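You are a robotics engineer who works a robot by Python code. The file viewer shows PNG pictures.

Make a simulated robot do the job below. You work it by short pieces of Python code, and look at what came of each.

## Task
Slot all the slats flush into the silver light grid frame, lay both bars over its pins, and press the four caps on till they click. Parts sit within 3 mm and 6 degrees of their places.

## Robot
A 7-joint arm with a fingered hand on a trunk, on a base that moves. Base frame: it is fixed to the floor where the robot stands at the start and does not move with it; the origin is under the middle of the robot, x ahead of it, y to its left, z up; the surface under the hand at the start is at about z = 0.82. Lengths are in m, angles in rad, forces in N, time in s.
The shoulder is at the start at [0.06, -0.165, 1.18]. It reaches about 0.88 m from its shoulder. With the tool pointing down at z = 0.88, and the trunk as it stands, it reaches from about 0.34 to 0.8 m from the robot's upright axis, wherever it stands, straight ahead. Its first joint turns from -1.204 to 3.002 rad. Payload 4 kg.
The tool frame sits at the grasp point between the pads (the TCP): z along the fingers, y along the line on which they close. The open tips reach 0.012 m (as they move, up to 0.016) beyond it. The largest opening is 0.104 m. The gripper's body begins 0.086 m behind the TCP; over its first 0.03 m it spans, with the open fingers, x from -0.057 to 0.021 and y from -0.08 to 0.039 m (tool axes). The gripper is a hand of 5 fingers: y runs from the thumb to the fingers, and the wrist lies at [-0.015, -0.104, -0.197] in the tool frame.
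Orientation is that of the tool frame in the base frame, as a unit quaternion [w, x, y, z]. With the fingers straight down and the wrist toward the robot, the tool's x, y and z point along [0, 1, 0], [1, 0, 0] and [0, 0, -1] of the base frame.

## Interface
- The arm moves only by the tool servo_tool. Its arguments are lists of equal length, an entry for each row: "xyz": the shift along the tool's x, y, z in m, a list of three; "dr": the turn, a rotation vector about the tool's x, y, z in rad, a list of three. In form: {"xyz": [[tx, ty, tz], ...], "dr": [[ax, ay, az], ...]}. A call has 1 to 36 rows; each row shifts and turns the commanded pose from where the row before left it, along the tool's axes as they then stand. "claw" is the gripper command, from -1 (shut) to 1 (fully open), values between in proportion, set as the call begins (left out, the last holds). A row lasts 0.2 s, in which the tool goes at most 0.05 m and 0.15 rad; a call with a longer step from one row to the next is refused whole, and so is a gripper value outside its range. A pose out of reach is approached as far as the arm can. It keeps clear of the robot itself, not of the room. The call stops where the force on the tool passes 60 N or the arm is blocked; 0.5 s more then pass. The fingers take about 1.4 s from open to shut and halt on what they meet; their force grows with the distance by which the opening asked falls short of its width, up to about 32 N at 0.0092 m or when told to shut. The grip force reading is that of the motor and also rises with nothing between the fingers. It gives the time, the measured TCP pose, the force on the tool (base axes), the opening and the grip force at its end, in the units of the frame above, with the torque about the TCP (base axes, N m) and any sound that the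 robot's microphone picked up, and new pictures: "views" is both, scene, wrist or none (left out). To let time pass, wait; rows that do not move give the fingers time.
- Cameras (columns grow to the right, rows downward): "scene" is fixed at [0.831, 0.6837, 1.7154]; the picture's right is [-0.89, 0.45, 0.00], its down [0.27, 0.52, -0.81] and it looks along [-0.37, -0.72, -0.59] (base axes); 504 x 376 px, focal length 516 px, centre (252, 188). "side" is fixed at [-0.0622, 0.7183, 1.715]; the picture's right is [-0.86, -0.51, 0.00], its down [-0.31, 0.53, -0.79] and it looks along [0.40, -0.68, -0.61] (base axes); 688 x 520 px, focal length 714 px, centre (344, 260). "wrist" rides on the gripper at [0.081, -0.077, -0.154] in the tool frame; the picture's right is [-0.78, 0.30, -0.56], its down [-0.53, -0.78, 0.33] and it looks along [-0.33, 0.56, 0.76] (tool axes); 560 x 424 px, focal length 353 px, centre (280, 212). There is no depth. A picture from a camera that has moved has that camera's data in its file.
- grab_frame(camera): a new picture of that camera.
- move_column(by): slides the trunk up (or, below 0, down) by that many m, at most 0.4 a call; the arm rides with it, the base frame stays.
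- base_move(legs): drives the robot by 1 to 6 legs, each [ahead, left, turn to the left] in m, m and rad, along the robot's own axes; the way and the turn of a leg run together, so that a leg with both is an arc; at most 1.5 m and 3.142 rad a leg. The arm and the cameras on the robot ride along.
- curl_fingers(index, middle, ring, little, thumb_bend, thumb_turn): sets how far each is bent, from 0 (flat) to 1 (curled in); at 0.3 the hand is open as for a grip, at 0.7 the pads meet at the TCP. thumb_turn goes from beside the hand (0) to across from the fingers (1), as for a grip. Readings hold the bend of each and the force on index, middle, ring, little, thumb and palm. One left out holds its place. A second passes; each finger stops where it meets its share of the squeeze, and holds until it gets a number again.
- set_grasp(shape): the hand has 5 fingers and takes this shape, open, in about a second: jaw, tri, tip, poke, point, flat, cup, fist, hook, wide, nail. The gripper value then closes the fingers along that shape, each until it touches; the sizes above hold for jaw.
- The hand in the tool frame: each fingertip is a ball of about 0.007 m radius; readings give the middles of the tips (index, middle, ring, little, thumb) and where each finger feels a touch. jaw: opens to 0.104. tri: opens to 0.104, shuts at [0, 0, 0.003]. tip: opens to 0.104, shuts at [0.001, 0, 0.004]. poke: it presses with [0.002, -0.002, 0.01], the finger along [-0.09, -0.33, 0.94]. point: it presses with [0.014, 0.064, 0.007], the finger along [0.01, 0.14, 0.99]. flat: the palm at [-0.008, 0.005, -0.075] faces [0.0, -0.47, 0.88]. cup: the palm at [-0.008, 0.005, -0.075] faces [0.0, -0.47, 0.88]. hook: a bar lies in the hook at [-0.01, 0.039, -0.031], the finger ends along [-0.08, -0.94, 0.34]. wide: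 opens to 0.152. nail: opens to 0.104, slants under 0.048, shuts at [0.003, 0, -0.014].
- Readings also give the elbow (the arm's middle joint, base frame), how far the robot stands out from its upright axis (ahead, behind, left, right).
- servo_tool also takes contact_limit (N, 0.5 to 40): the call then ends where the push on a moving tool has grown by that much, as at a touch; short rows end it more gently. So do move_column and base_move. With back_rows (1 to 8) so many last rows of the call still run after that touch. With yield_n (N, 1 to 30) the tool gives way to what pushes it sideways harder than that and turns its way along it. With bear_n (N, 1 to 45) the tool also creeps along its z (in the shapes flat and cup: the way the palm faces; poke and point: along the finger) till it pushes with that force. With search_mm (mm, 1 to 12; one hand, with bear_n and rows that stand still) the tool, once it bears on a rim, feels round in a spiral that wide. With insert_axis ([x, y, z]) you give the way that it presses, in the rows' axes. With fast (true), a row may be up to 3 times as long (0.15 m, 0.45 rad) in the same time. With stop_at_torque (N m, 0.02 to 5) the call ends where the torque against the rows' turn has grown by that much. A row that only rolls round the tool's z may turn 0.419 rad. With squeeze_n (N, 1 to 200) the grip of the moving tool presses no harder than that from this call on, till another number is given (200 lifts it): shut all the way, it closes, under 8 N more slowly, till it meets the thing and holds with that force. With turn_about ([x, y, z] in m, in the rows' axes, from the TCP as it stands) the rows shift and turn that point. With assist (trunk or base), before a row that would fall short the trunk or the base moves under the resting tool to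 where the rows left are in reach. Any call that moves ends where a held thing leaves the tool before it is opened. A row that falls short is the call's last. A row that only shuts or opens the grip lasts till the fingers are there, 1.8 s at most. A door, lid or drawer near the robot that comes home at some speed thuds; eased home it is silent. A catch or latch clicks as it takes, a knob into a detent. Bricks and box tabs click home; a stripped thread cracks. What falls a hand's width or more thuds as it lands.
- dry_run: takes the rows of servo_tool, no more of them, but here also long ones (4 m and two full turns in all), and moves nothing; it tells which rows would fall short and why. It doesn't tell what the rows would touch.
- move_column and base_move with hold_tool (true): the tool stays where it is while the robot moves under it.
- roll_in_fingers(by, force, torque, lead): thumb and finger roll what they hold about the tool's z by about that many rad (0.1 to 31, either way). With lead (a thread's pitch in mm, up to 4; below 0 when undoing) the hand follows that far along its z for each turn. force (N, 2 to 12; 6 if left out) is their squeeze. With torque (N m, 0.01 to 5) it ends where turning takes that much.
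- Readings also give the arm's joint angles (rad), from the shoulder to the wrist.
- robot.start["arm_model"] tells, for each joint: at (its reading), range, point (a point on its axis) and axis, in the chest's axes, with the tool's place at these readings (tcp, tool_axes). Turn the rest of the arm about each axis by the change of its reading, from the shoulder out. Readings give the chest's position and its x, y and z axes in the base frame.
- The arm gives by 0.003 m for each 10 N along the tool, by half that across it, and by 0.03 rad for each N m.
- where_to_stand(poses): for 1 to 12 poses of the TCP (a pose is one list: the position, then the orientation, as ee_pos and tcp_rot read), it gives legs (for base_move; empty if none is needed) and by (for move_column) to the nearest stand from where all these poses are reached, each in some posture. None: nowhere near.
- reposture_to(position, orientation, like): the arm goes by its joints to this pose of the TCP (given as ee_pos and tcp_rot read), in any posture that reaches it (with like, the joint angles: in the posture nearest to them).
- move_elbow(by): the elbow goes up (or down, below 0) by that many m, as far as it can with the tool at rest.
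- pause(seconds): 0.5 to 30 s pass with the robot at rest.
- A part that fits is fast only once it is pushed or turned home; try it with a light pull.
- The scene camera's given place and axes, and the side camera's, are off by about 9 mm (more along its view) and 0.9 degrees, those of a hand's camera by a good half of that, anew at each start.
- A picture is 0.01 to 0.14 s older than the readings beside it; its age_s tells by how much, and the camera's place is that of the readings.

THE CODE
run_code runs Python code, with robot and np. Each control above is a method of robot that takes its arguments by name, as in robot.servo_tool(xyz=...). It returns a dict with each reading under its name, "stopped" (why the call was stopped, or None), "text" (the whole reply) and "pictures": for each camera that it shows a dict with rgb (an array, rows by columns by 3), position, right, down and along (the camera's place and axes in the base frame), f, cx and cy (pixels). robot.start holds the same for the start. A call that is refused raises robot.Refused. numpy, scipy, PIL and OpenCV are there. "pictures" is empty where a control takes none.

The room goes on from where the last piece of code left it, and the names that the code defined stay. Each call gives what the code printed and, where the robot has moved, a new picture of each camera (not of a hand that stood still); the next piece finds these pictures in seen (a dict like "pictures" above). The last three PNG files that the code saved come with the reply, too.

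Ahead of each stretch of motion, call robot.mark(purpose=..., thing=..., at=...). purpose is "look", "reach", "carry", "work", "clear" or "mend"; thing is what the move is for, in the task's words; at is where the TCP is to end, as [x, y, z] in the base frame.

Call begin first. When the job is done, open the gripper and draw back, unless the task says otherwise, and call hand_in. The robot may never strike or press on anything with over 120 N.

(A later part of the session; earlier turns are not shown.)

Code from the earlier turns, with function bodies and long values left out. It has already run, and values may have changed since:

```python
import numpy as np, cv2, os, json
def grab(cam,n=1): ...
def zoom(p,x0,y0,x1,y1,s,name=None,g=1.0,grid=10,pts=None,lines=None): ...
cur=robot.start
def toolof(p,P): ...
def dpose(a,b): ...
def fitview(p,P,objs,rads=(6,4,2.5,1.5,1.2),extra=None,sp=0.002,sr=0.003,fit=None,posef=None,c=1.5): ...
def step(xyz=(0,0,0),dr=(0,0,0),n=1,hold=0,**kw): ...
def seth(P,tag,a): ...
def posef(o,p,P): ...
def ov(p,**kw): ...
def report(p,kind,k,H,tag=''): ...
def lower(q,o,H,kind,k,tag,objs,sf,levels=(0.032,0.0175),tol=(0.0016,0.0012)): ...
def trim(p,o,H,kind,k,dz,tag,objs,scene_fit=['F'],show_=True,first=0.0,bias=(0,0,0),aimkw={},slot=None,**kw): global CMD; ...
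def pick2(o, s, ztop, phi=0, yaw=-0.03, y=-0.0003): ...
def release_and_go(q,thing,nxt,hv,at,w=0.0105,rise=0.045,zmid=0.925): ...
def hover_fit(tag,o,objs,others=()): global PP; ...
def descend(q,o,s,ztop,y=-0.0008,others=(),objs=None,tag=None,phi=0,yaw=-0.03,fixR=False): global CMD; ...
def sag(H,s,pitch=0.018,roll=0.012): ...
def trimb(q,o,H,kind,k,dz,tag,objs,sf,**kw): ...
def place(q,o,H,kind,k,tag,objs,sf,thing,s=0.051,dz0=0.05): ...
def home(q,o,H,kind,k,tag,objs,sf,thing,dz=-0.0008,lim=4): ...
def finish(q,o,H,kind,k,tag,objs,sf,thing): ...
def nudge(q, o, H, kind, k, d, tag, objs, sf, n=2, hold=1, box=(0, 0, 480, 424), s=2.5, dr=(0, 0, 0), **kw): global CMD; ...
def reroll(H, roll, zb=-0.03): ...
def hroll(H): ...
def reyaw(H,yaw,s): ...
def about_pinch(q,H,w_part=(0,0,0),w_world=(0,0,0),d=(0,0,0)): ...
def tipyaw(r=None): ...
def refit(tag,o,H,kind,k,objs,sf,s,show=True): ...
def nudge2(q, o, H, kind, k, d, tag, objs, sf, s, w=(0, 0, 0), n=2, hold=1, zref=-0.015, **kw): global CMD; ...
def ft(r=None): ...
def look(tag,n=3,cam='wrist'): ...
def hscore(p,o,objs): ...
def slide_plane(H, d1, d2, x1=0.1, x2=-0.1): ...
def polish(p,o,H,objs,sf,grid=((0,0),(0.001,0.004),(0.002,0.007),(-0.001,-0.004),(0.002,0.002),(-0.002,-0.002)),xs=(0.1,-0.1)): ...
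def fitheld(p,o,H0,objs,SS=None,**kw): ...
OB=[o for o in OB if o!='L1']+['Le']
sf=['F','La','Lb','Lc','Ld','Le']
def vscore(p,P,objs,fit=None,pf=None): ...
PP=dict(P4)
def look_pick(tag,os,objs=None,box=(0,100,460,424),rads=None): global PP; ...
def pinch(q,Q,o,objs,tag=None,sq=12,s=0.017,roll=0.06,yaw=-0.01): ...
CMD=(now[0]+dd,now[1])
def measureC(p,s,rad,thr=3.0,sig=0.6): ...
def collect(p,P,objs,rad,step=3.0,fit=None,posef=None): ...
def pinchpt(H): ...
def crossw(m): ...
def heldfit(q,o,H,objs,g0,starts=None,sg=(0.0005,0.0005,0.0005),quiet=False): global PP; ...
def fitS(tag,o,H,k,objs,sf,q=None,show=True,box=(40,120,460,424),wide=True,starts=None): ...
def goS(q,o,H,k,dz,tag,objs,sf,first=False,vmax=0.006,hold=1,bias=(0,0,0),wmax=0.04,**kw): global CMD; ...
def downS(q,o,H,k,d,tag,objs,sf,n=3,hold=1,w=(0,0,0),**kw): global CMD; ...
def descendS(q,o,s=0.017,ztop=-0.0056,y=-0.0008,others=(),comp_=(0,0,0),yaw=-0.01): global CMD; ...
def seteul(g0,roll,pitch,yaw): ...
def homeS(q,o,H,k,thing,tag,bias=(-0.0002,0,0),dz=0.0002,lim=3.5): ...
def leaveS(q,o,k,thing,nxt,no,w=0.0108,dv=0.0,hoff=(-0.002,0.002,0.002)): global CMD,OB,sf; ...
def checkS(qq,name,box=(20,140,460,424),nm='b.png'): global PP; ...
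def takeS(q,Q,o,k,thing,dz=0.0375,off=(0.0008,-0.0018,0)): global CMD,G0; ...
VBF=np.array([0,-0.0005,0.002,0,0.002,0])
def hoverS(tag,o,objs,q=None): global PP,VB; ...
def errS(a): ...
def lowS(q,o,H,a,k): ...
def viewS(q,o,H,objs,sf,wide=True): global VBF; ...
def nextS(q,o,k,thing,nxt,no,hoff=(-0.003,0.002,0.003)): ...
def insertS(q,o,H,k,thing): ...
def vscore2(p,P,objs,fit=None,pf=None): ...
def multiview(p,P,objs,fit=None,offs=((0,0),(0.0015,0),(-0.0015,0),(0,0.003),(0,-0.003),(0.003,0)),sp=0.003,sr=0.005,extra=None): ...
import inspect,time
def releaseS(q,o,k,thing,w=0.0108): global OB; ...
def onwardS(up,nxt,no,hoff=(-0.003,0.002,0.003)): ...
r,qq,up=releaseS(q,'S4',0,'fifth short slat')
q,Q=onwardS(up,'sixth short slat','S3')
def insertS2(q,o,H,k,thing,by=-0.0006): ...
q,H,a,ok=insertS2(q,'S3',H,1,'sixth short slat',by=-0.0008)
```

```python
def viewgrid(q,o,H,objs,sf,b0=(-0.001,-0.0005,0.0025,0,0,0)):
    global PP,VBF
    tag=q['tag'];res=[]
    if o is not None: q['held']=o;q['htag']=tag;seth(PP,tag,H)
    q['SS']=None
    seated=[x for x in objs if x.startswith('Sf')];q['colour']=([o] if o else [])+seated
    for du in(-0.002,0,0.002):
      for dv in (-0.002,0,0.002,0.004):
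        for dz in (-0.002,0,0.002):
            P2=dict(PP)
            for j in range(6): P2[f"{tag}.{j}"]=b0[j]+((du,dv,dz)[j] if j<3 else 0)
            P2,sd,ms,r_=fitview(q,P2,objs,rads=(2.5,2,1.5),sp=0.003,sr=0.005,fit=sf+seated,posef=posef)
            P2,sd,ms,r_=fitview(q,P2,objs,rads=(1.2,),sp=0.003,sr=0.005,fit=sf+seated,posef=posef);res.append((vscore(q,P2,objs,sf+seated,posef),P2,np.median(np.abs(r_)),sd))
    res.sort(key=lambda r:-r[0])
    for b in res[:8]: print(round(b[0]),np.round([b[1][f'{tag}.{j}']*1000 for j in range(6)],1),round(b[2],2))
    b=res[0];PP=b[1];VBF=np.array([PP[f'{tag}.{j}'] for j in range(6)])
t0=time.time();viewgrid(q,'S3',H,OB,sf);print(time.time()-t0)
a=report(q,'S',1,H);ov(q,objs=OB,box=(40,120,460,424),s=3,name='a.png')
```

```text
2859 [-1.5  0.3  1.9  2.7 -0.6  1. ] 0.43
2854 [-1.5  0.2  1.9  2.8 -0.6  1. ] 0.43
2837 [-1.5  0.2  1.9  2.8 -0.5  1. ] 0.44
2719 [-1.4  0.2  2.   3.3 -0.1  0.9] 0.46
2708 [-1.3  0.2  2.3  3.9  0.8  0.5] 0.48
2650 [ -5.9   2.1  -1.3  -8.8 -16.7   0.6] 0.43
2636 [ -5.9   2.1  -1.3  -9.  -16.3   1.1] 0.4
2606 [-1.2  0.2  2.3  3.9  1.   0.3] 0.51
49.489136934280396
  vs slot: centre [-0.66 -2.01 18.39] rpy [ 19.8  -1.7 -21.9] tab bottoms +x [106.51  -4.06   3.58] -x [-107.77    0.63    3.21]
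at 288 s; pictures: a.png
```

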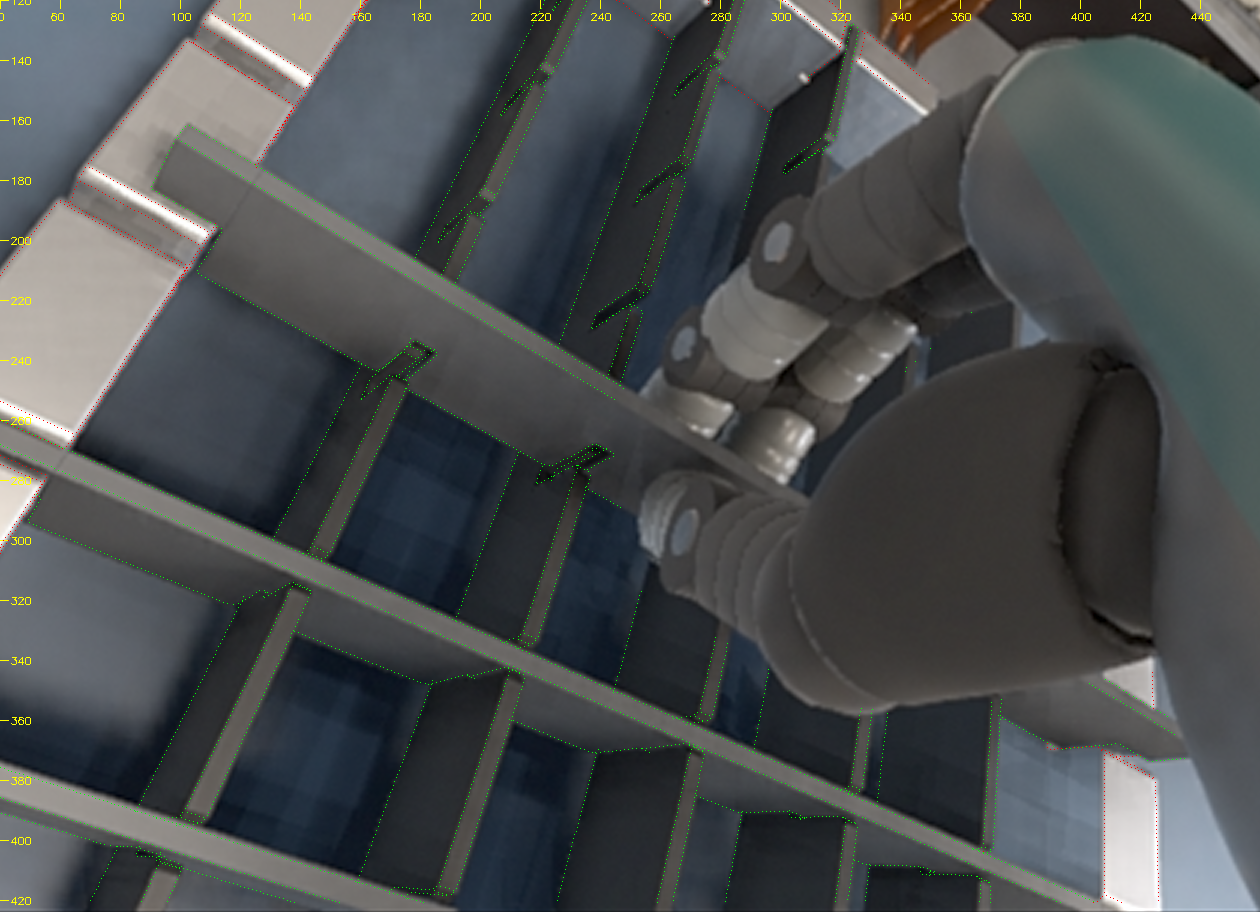

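```python
def _viewS1(q,o,H,objs,sf,wide=True):
    global PP,VBF
    tag=q['tag'];q['held']=o;q['htag']=tag;seth(PP,tag,H);q['SS']=None;res=[]
    seated=[x for x in objs if x.startswith('Sf')];q['colour']=[o]+seated
    b0=np.r_[VBF[:3],0,0.0,0.001]
    offs=[(0,0,0,0),(0.0015,0,0,0),(-0.0015,0,0,0),(0,0.0015,0,0),(0,-0.0015,0,0),(0,0,-0.0012,0),(0,0,0.0012,0)]+([(0,0,0,0.006),(0,0,0,-0.006),(0,0,0.003,0),(0,0,-0.003,0),(0,-0.0035,0,0),(0,0.0035,0,0),(0.003,0,0,0),(-0.003,0,0,0)] if wide else [])
    for d in offs:
        P2=dict(PP)
        for j in range(6): P2[f"{tag}.{j}"]=b0[j]+(d[j] if j<4 else 0)
        P2,sd,ms,r_=fitview(q,P2,objs,rads=(2.5,2,1.5),sp=0.003,sr=0.005,fit=sf+seated,posef=posef)
        P2,sd,ms,r_=fitview(q,P2,objs,rads=(1.5,1.2),sp=0.003,sr=0.005,fit=sf+seated,posef=posef)
        rot=np.linalg.norm([P2[f'{tag}.{j}'] for j in (3,4,5)])
        res.append((vscore(q,P2,objs,sf+seated,posef)*(1 if rot<0.010 else 0.7),P2,np.median(np.abs(r_)),sd))
    b=max(res,key=lambda r:r[0]);PP=b[1];v=np.array([PP[f'{tag}.{j}'] for j in range(6)]);VBF=0.7*VBF+0.3*v
    print('  view scores',[round(r[0]) for r in res],np.round(v*1000,1),'sd u %.2f'%(b[3][tag+'.0']*1000),'med %.2f'%b[2],'vis-cmd',dpose(toolof(q,PP),CMD))
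    return b[0]
def viewS(q,o,H,objs,sf,wide=True):
    global VBF
    vb=VBF.copy();s=_viewS1(q,o,H,objs,sf,wide)
    if not wide and s<2700: VBF=vb;_viewS1(q,o,H,objs,sf,True)
q,H,a=goS(q,'S3',H,1,0.0175,'mouthG3b',OB,sf,first=True,vmax=0.003,bias=(0.0,-0.0003,0));print(errS(a))
```

```text
t 288.5 uvz [0.5449 0.6471 0.8644] yaw -92.74 F [0.2, -0.2, 0.2] Tq [0.0, -0.05, 0.01] w 0.002 gf 12.1 stop None {}
288.5 12.1 [5.4, 4.9] 10.3 [[9.1, 4.9, 2.4], [-9.7, 5.8, 3.1], [-0.1, -6.6, 2.1]] [[8.0, 0.1, 3.0], [-9.1, 0.9, 2.5], [0.1, -1.7, 3.0]]
  F uvz [0.1 0.3 0.2]
  view scores [2864, 2822, 1456, 2868, 881, 1428, 2829] [-0.3  0.3  2.2  1.1 -0.8  0.3] sd u 0.08 med 0.41 vis-cmd (array([ 0.03, -0.04,  0.18]), array([-1.3,  0.3, -8.9]))
  held scores [(604, -15), (1129, 21), (1130, 21), (1130, 21), (1130, 21), (1130, 21), (1130, 21), (1130, 21), (1130, 21), (508, 64)]
mouthG3b in hand: x=-17.44±0.04 y=0.44±0.09 z=-8.54±0.16 roll=90.23±2.52 pitch=20.87±1.77 yaw=-32.61±0.71
  vs slot: centre [-0.14 -0.46 17.77] rpy [19.8  0.3 -7. ] tab bottoms +x [107.03  -0.91   2.75] -x [-107.31    0.59    2.81]
  asked (array([-1.78,  0.67, -0.9 ]), array([-0. , -0. , 21.9])) got (array([-1.75,  0.63, -0.71]), array([-1.4,  0.3, 13. ]))
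(np.float64(0.9062918673418255), np.float64(-0.1439403483691134), np.float64(-0.05956315316570093))
at 289 s; pictures: scene, wrist, side, a.png
```

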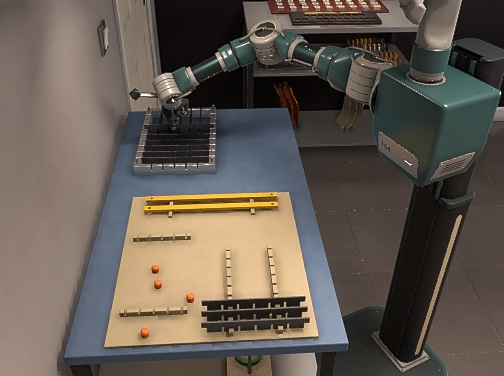

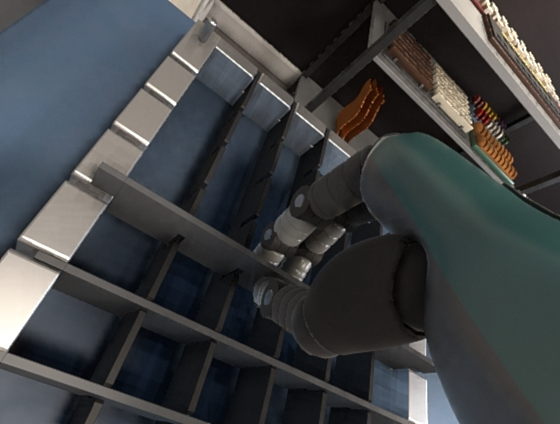

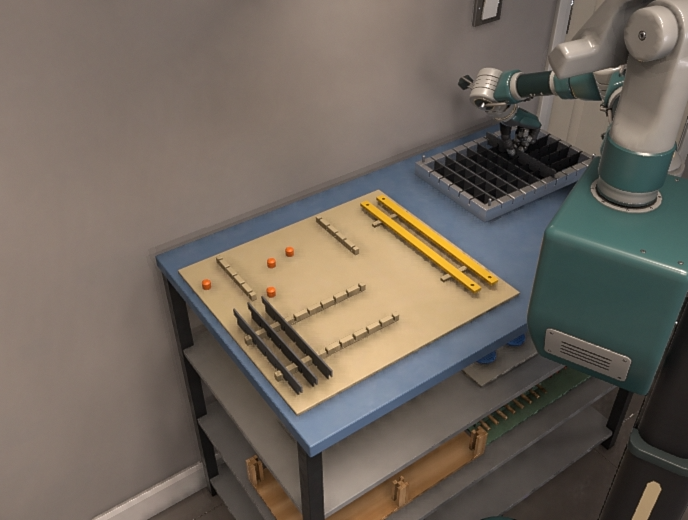

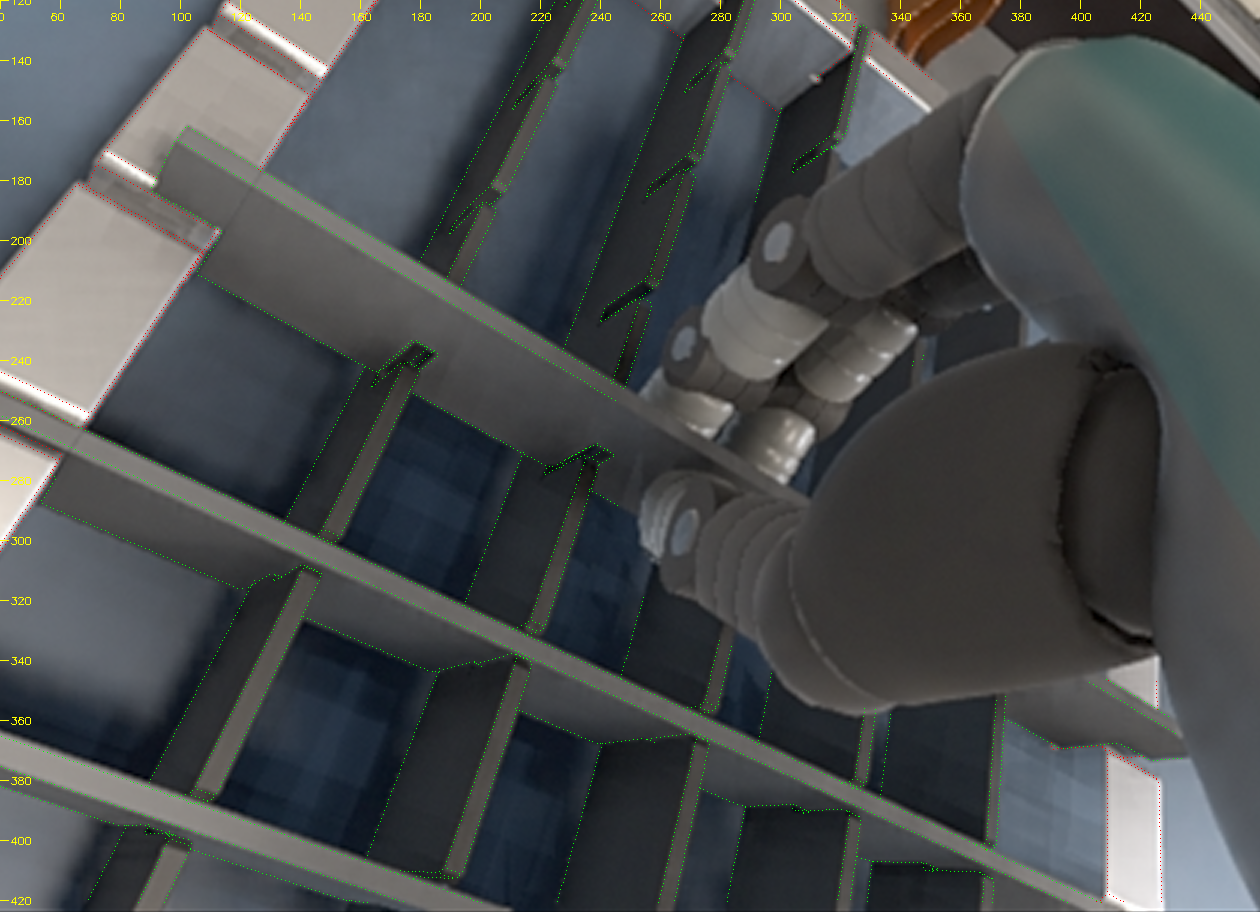

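```python
q,H,a=homeS(q,'S3',H,1,'sixth short slat','homeG3',bias=(0.0001,-0.0003,0),dz=0.0008,lim=5);print(errS(a))
```

```text
t 290.3 uvz [0.5444 0.6472 0.8459] yaw -92.15 F [0.2, 1.6, 2.0] Tq [-0.05, -0.03, -0.02] w 0.002 gf 11.7 stop None {}
290.3 11.7 [7.3, 4.9] 10.9 [[8.0, 5.3, 3.0], [-9.7, 5.8, 3.1], [-0.1, -6.6, 2.1]] [[7.9, 0.5, 3.2], [-8.8, 0.7, 2.9], [-0.3, -2.3, 2.2]]
  F uvz [-1.5 -0.5  2. ]
  view scores [2603, 2533, 1461, 2543, 2603, 2603, 2602] [-0.9 -0.5  1.8  0.7 -1.  -0.6] sd u 0.07 med 0.44 vis-cmd (array([-0.3 ,  0.  ,  0.59]), array([-0.4, -1. ,  1.4]))
  view scores [2603, 2533, 1461, 2543, 2603, 2603, 2602, 2602, 2603, 2551, 2658, 1819, 1042, 1571, 1459] [-1.  -0.4  1.7 -0.2 -1.3 -0.4] sd u 0.07 med 0.44 vis-cmd (array([-0.3 , -0.  ,  0.54]), array([-1.3, -1.3,  1.5]))
  held scores [(304, -46), (819, 13), (722, 7), (823, 14), (823, 14), (821, 14), (821, 14), (621, 46), (905, 56), (486, 61)]
homeG3 in hand: x=-17.71±0.05 y=0.68±0.11 z=-7.86±0.23 roll=70.89±2.96 pitch=55.98±2.27 yaw=-53.76±1.02
  vs slot: centre [-0.18 -0.59  0.7 ] rpy [ -0.4 -31.9  25.1] tab bottoms +x [107.38   2.11 -10.87] -x [-106.79   -3.27  -17.71]
  asked (array([  0.05,   0.27, -16.98]), array([-0., -0.,  7.])) got (array([ -0.25,   0.26, -16.44]), array([-1.3, -1.3,  8.5]))
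(np.float64(3.267513455640667), np.float64(0.7752959479984118), np.float64(6.831917033645461))
at 290 s; pictures: scene, wrist, side, a.png
```

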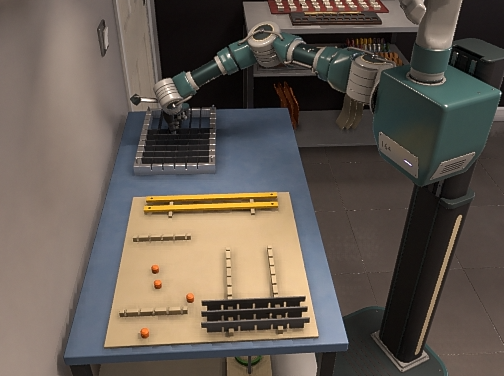

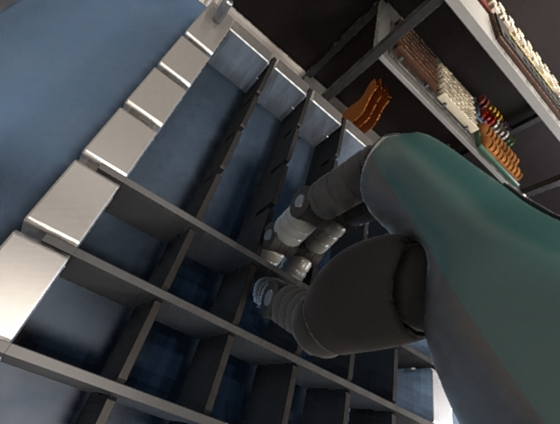

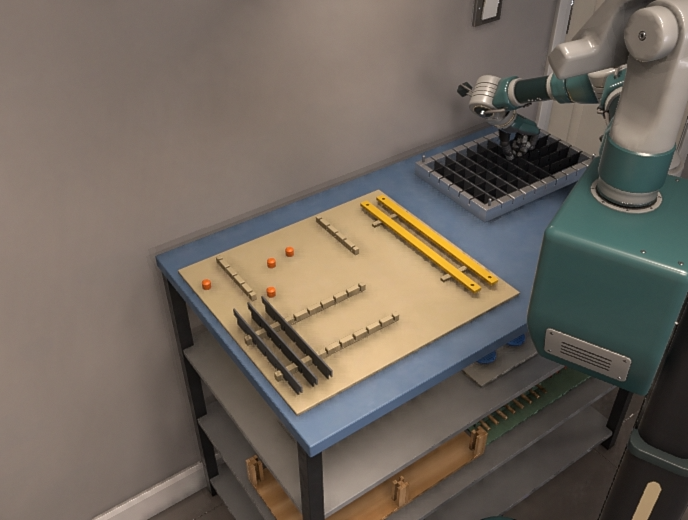

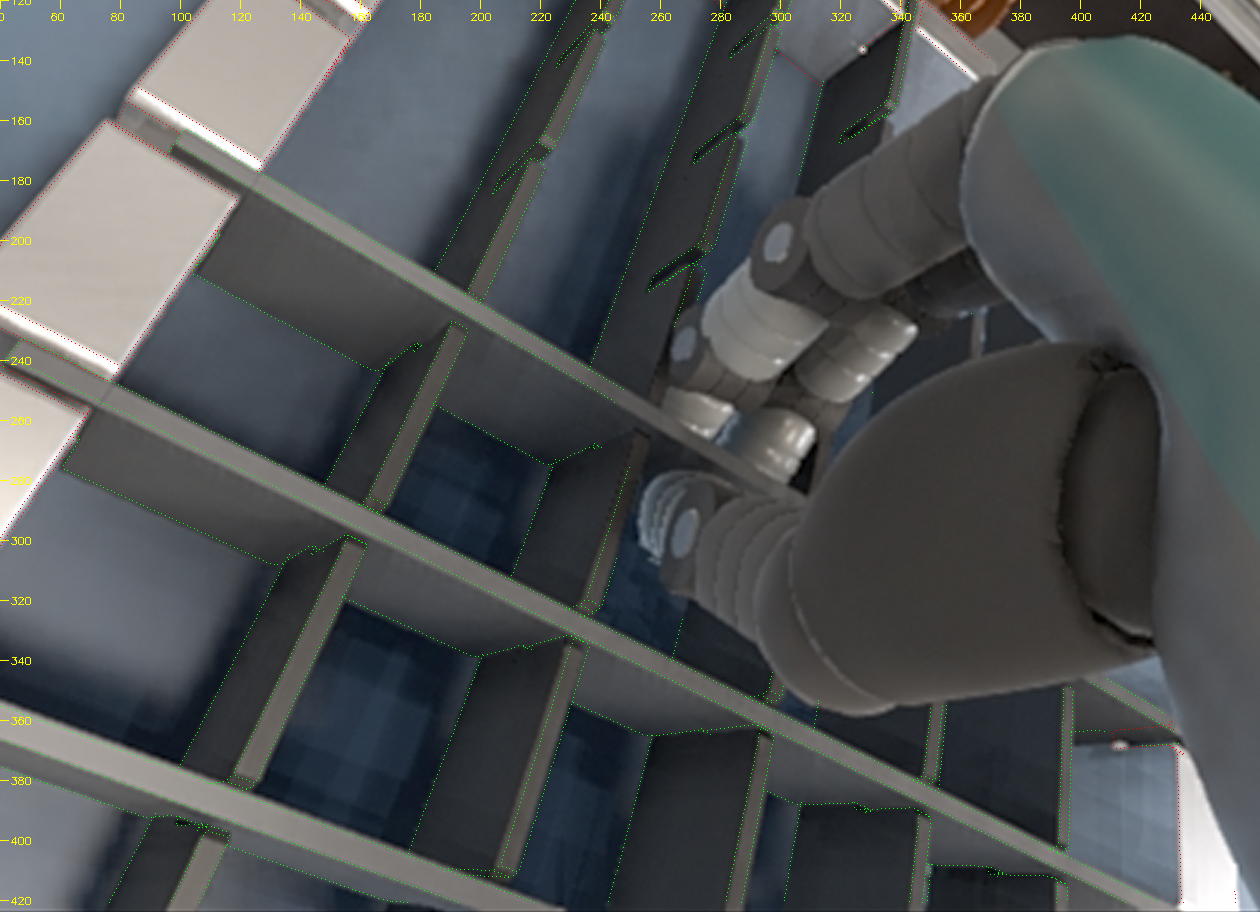

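```python
r,qq,up=releaseS(q,'S3',1,'sixth short slat')
```

```text
t 291.7 uvz [0.5439 0.6471 0.8455] yaw -92.15 F [-1.1, 0.9, 1.6] Tq [-0.06, -0.02, 0.0] w 0.0084 gf 0.1 stop None {}
291.7 0.1 [1.7, 0.8] 0.0 [[8.7, 9.5, 3.3], [-8.1, 10.0, 4.1], [0.6, -11.0, 0.9]] [[16.8, 19.3, -7.1], [-15.1, 25.3, -5.9]]
t 293.1 uvz [0.5442 0.6455 0.8866] yaw -92.27 F [-0.3, 0.8, -0.6] Tq [0.01, 0.02, 0.0] w 0.0122 gf 0.1 stop None {}
   Sf5 top edge offset px (+ = higher) at 0.06 0.12 1.54 110
   Sf5 top edge offset px (+ = higher) at 0.02 0.06 1.84 70
   Sf5 top edge offset px (+ = higher) at -0.12 -0.02 -0.52 25
at 293 s; pictures: scene, wrist, side, c.png
```

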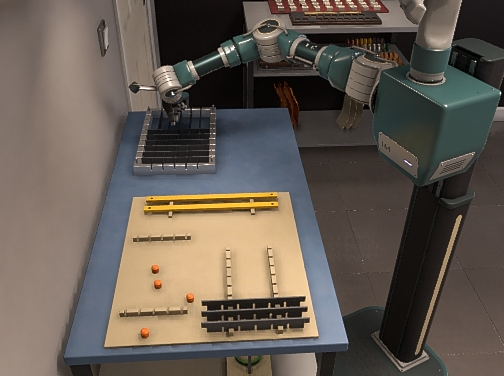

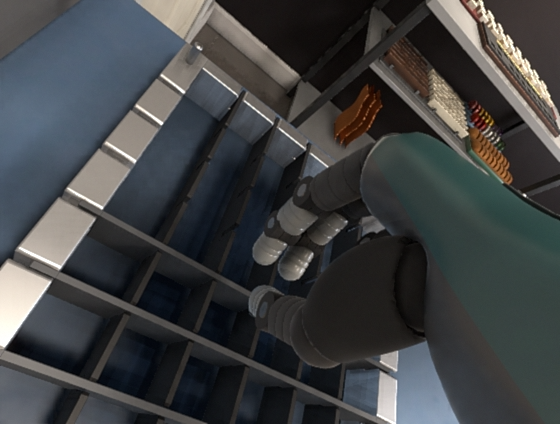

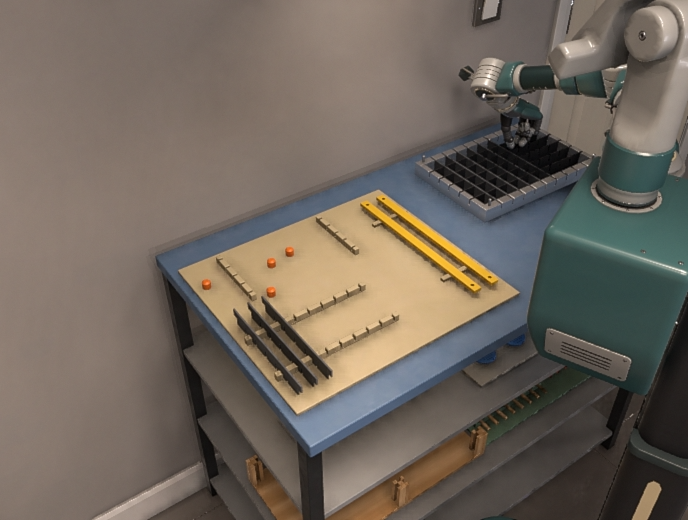

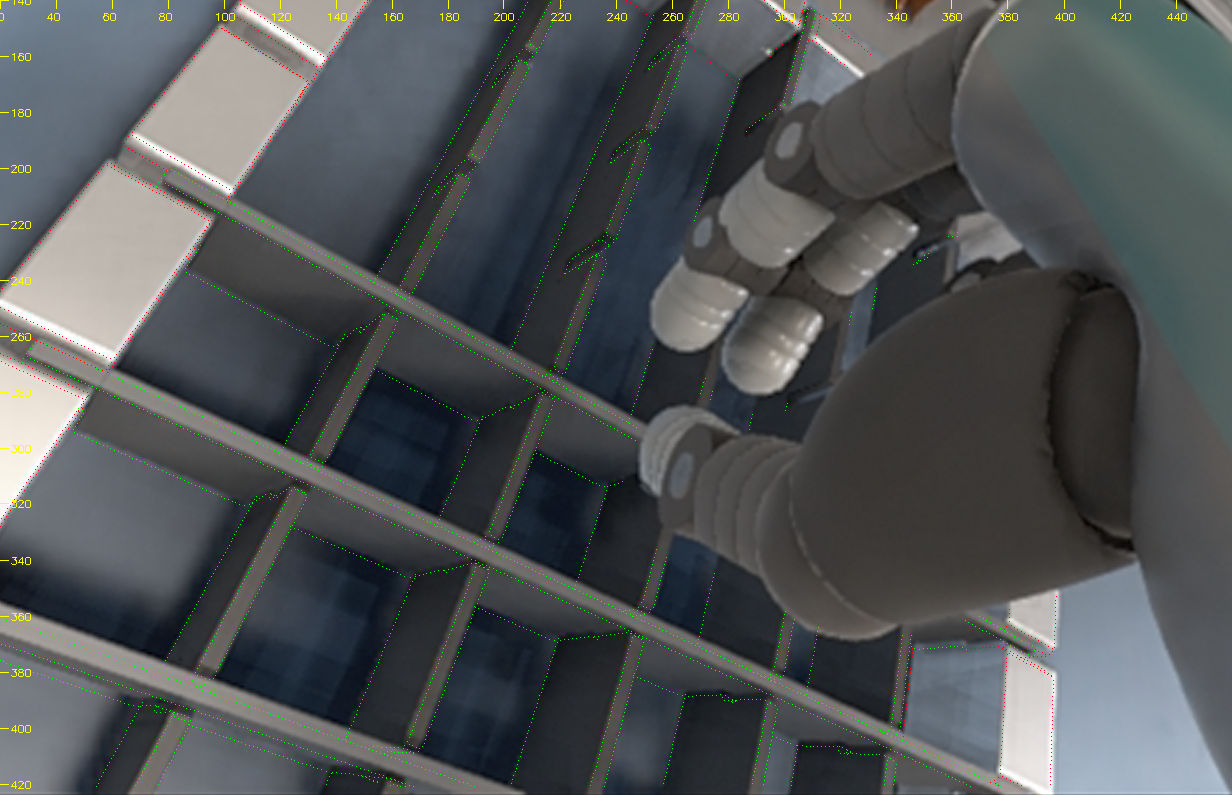

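```python
p=grab('wrist',6);zoom(p,30,170,260,360,5.5,'a.png',g=0.7)
```

```text
at 293 s; pictures: a.png
```

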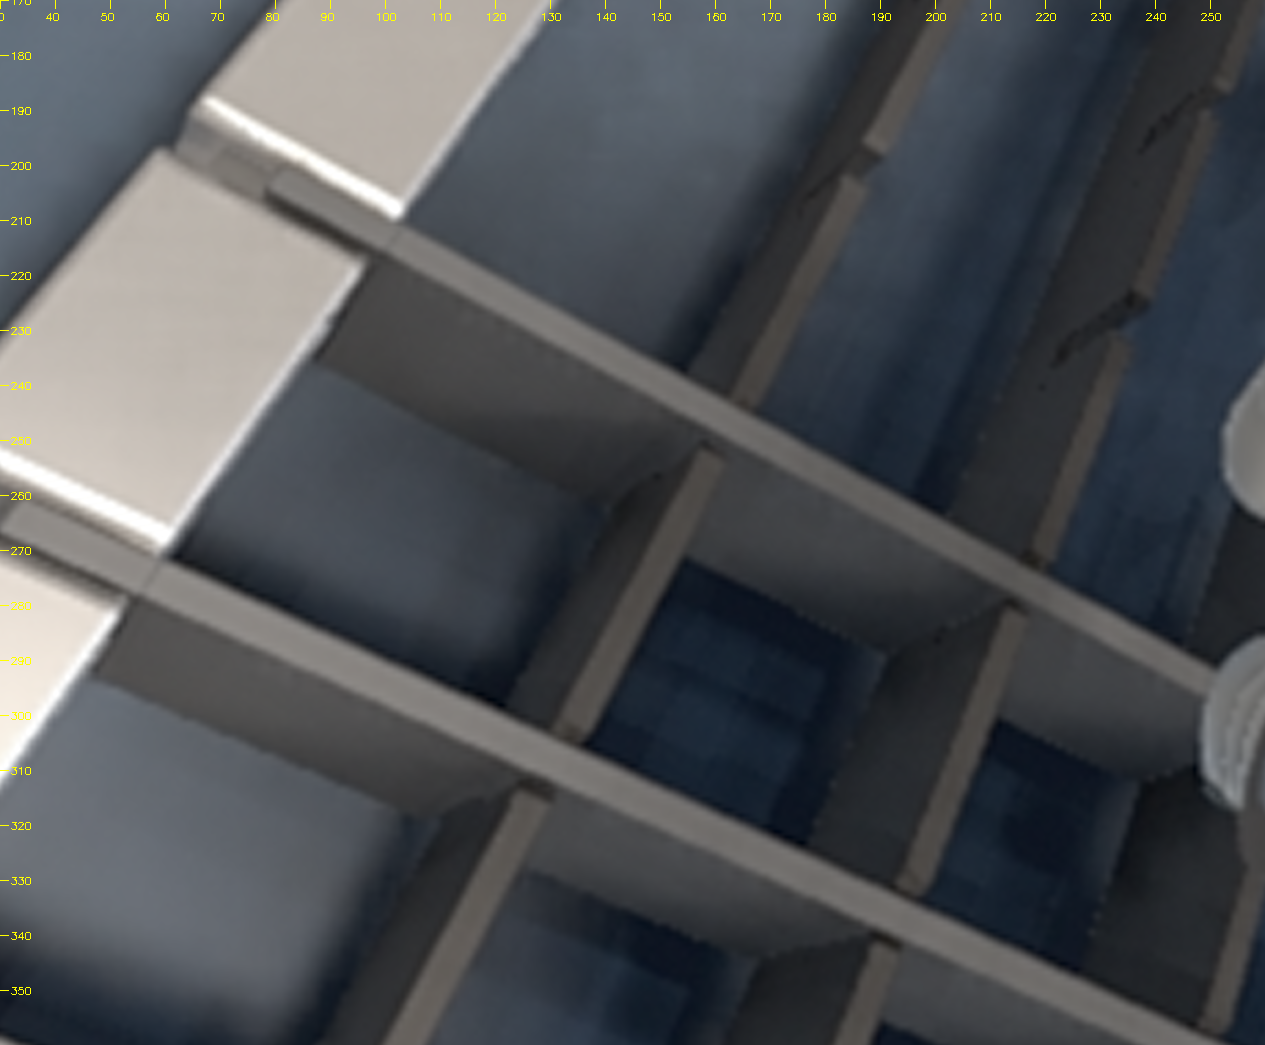

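```python
q,Q=onwardS(up,'seventh short slat','S2',hoff=(-0.003,0.003,0.004));print(Q is not None)
```

```text
t 298.6 uvz [-0.2006  0.4436  0.8835] yaw -90.41 F [0.0, 1.2, 0.2] Tq [0.01, -0.01, 0.02] w 0.0122 gf 0.1 stop None {}
[1.529, -0.112, -1.845, 1.056, -1.473, 1.962, 0.007] 0.0122
  view scores [(4158, 0.8), (1891, 4.0), (4158, 0.8), (1132, 4.0), (4158, 0.8), (1209, 3.8)]
  S2 moved du 0.00 dv -0.03 dyaw -0.1 roll 2.3 n [139]
view [ 0.8 -2.8 -1.1 -0.2 -2.  -0.2] vis-cmd (array([ 5.73, -4.78, -2.52]), array([-0.3, -6. , -0.9])) med 0.19
[[23.9 15.7 18.8]
 [ 6.  14.9 18.5]
 [15.2 -9.7 20.9]]
t 300.7 uvz [-0.2053  0.445   0.8528] yaw -90.41 F [-0.5, 0.2, 0.5] Tq [0.02, -0.01, 0.0] w 0.0122 gf 0.0 stop None {}
  view scores [(3008, 1.9), (3007, 1.9), (1005, -1.5), (3007, 1.9), (2413, 3.2), (1478, 3.8)]
vis-cmd (array([-2.15,  0.41, -2.34]), array([ 4.1, -0.7,  0.3])) view [1.7, -3.6, -0.6, 3.3, -3.9, 0.7] med 0.19
  S2 moved du 0.22 dv -0.02 dyaw -1.1 roll 7.4
  S1 moved du -0.96 dv -0.03 dyaw -0.6 roll -32.6
[[ 25.2  10.6 -11.3]
 [  7.3   9.9 -11.7]
 [ 16.4 -14.7  -9.2]]
  asked (array([ -2.64,   0.75, -27.88]), array([0., 0., 0.])) got (array([ -4.79,   1.16, -30.22]), array([ 4.1, -0.7,  0.3]))
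True
at 301 s; pictures: scene, wrist, side, a.png
```

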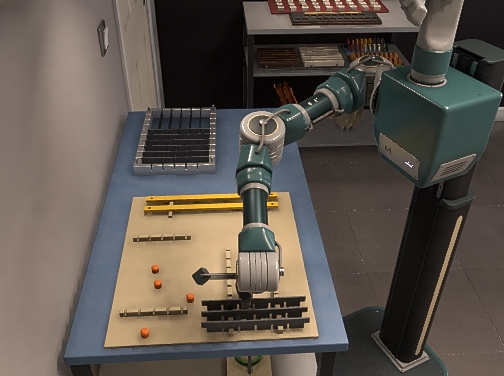

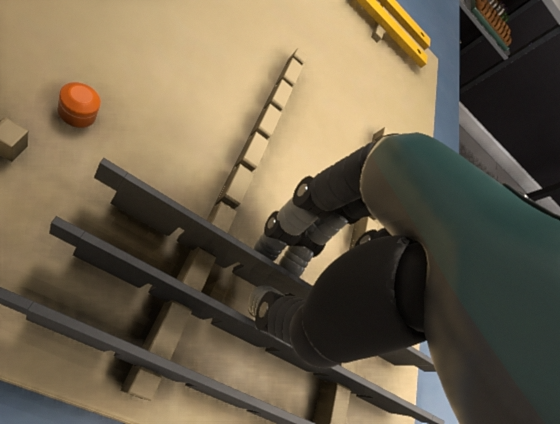

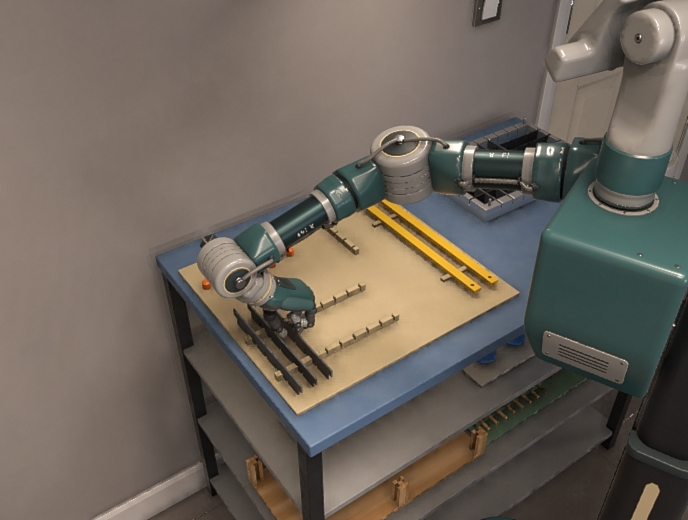

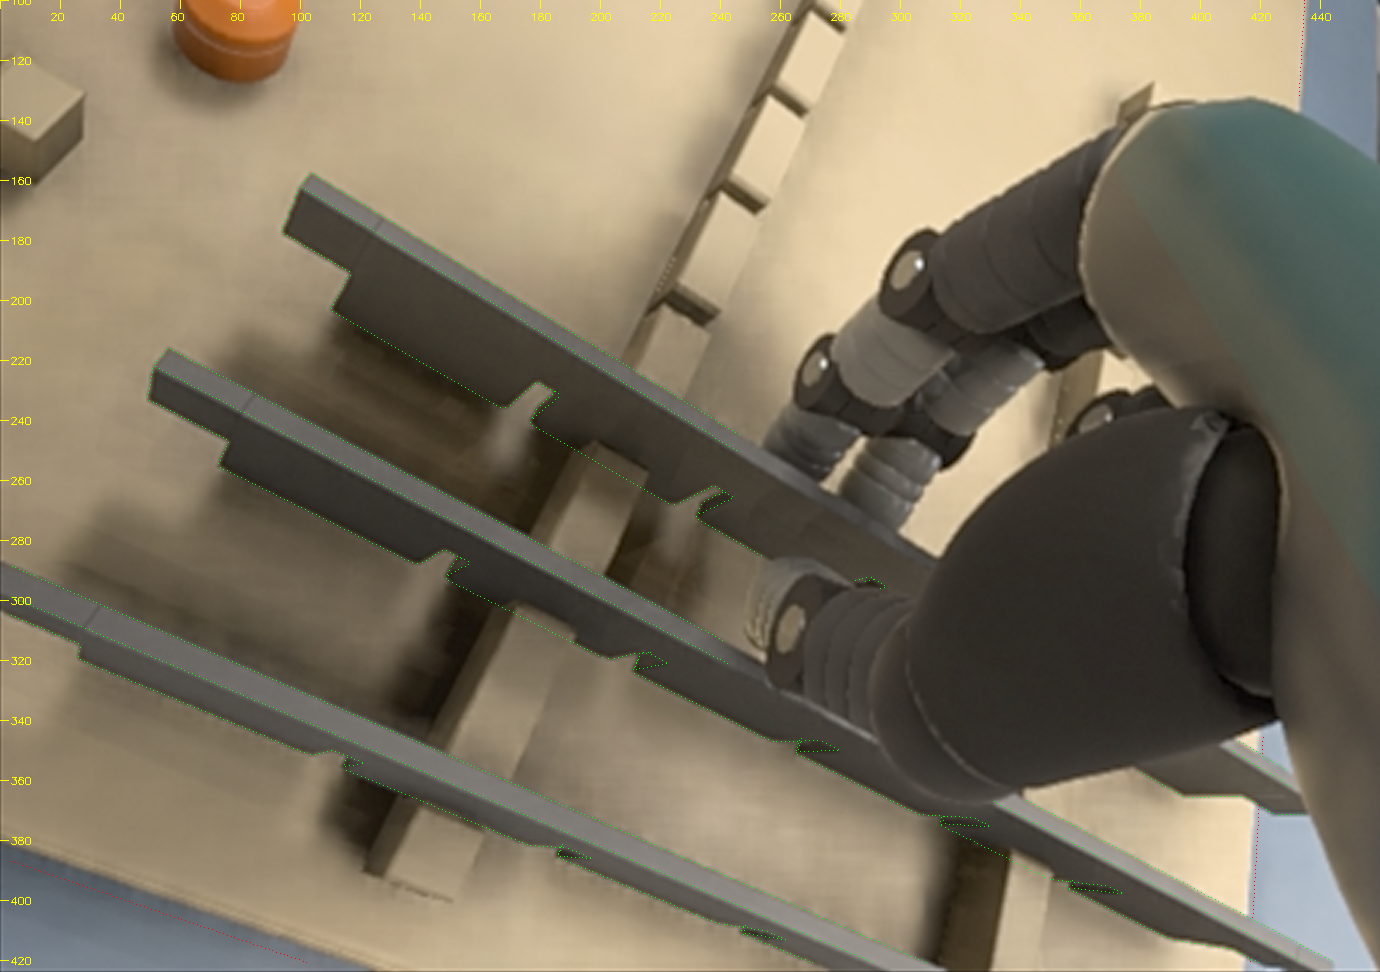

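```python
step((0.0005,0.0017,-0.001));
q,H,a=takeS(q,Q,'S2',2,'seventh short slat',off=(0.003,-0.003,0.001))
print(errS(a) if a else None)
if a and errS(a)[0]<8 and abs(errS(a)[1])<8 and a[0][2]>0.034:
    q,H,a=lowS(q,'S2',H,a,2);print(errS(a))
```

```text
t 301.4 uvz [-0.2039  0.4459  0.8536] yaw -90.41 F [0.2, -0.9, -0.1] Tq [-0.04, -0.03, -0.02] w 0.0122 gf 0.0 stop None {}
t 303.1 uvz [-0.2037  0.4458  0.8537] yaw -90.41 F [0.3, 2.0, -0.7] Tq [0.01, 0.0, 0.0] w 0.0008 gf 12.6 stop None {}
303.1 12.6 [5.1, 4.9] 9.7 [[9.0, 4.4, 4.4], [-7.9, 6.3, 2.8], [0.5, -7.5, 2.0]] [[8.4, 1.5, 4.6], [-7.8, 1.3, 2.7], [0.2, -1.0, 1.7]]
  view scores [(3276, 1.7), (1573, 4.7), (3276, 1.7), (3278, 1.7), (3276, 1.7), (1579, 4.9)]
gripS2 in hand: x=-16.95±0.07 y=0.14±0.13 z=-7.63±0.23 roll=36.31±2.37 pitch=6.48±2.49 yaw=-14.68±1.12
  view 1.4±0.1 -3.1±0.3 -3.0±0.2 5.4±1.4 -2.9±0.4 0.8±0.4 | vis-cmd (array([ 0.3 ,  0.74, -2.1 ]), array([ 3.7, -1.3,  0.8])) {'S2wr': 222, 'S0wr': 112, 'S1wr': 173, 'B0wr': 54, 'B1wr': 36, 'Twr': 26} med 0.19
  pinch point in part frame (s, side, height) [ 16.9  -0.5 -10.7]
t 304.6 uvz [-0.2036  0.4445  0.904 ] yaw -90.41 F [0.0, -0.3, -1.1] Tq [0.01, -0.07, -0.01] w 0.0007 gf 11.3 stop None {}
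304.6 11.3 [5.1, 4.7] 9.9 [[9.0, 4.4, 4.4], [-7.9, 6.3, 2.8], [0.5, -7.5, 2.0]] [[8.0, 1.3, 4.2], [-8.4, 0.6, 3.3], [0.2, -2.2, 3.0]]
  held scores [(414, 11), (2029, 20), (2030, 20), (1774, 22), (2030, 20), (2030, 20), (2030, 20), (2030, 20), (2030, 20), (2030, 20), (2030, 20), (889, 46)]
upS2 in hand: x=-17.09±0.04 y=0.06±0.08 z=-7.33±0.14 roll=43.17±2.27 pitch=19.76±1.67 yaw=-14.77±0.67
t 310.6 uvz [0.577  0.6477 0.8828] yaw -91.22 F [-0.3, -0.7, -0.2] Tq [-0.02, -0.03, 0.0] w 0.0004 gf 11.9 stop None {}
[1.749, 1.36, -2.173, 1.063, -2.019, 1.365, -1.299]
310.6 11.9 [5.2, 5.3] 10.6 [[9.0, 5.3, 2.8], [-7.6, 4.9, 3.4], [0.8, -7.3, 2.1]] [[8.3, 0.1, 2.6], [-8.4, 0.1, 2.8], [0.8, -3.2, 2.7]]
  view scores [2895, 2412, 2895, 2895, 903, 2895, 2895, 2895, 2909, 1143, 2897, 1455, 2660, 2405, 1376] [-2.2  0.7  0.1 -2.3 -3.9 -1.5] sd u 0.11 med 0.42 vis-cmd (array([-3.74,  4.64, -3.5 ]), array([-9.3,  1.9, -1.8]))
  held scores [(408, -25), (1308, 38), (1307, 38), (1308, 38), (1308, 38), (1308, 38), (1309, 38), (1309, 38), (1309, 38), (741, 62)]
hovG2 in hand: x=-16.72±0.04 y=-0.47±0.08 z=-7.79±0.15 roll=60.70±2.42 pitch=37.97±1.70 yaw=-20.84±0.70
  vs slot: centre [ 2.1   1.31 35.58] rpy [19.5 -8.6  5.1] tab bottoms +x [109.39   2.15  21.51] -x [-104.94    1.06   19.66]
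(np.float64(2.144533607919609), np.float64(2.3520832250919437), np.float64(1.8484404820270084))
t 311.8 uvz [0.5791 0.6474 0.8773] yaw -91.22 F [-0.3, -0.2, -0.2] Tq [-0.01, 0.01, 0.0] w 0.0 gf 12.7 stop None {}
311.8 12.7 [4.7, 5.1] 9.8 [[9.5, 6.4, 4.5], [-7.6, 4.9, 3.4], [1.4, -7.4, 3.7]] [[10.1, 0.7, 4.7], [-8.1, 0.1, 3.0], [0.5, -1.2, 2.7]]
  F uvz [ 0.3 -0.2 -0.2]
  view scores [2367, 2210, 2365, 2438, 2367, 2367, 2367] [-2.3  0.2  1.7 -2.4 -4.8 -3.2] sd u 0.11 med 0.48 vis-cmd (array([-1.32, -0.08,  0.56]), array([ 1.4, -0.2,  4.8]))
  view scores [2367, 2210, 2365, 2438, 2367, 2367, 2367, 2423, 2367, 2367, 2367, 900, 744, 1882, 1731] [-2.3  0.2  1.7 -2.4 -4.8 -3.2] sd u 0.11 med 0.48 vis-cmd (array([-1.32, -0.08,  0.56]), array([ 1.4, -0.2,  4.8]))
  held scores [(291, -23), (391, -9), (399, -5), (406, 41), (391, 15), (436, 27), (384, 46), (795, 9), (793, 9), (1392, 10)]
lowG2 in hand: x=-16.16±0.04 y=-0.95±0.08 z=-8.04±0.14 roll=67.52±2.39 pitch=10.44±1.59 yaw=28.87±0.71
  vs slot: centre [ 1.11  0.53 32.25] rpy [ 24.8  15.4 -46. ] tab bottoms +x [107.94  -4.02  15.61] -x [-106.15    5.85   18.9 ]
  asked (array([ 2.58, -1.47, -4.08]), array([ 0. ,  0. , -5.1])) got (array([ 1.26, -1.55, -3.52]), array([ 1.4, -0.2, -0.3]))
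(np.float64(5.839731038662579), np.float64(0.6841715748562914), np.float64(-3.2928814016465364))
at 312 s; pictures: scene, wrist, side, b.png, a.png
```

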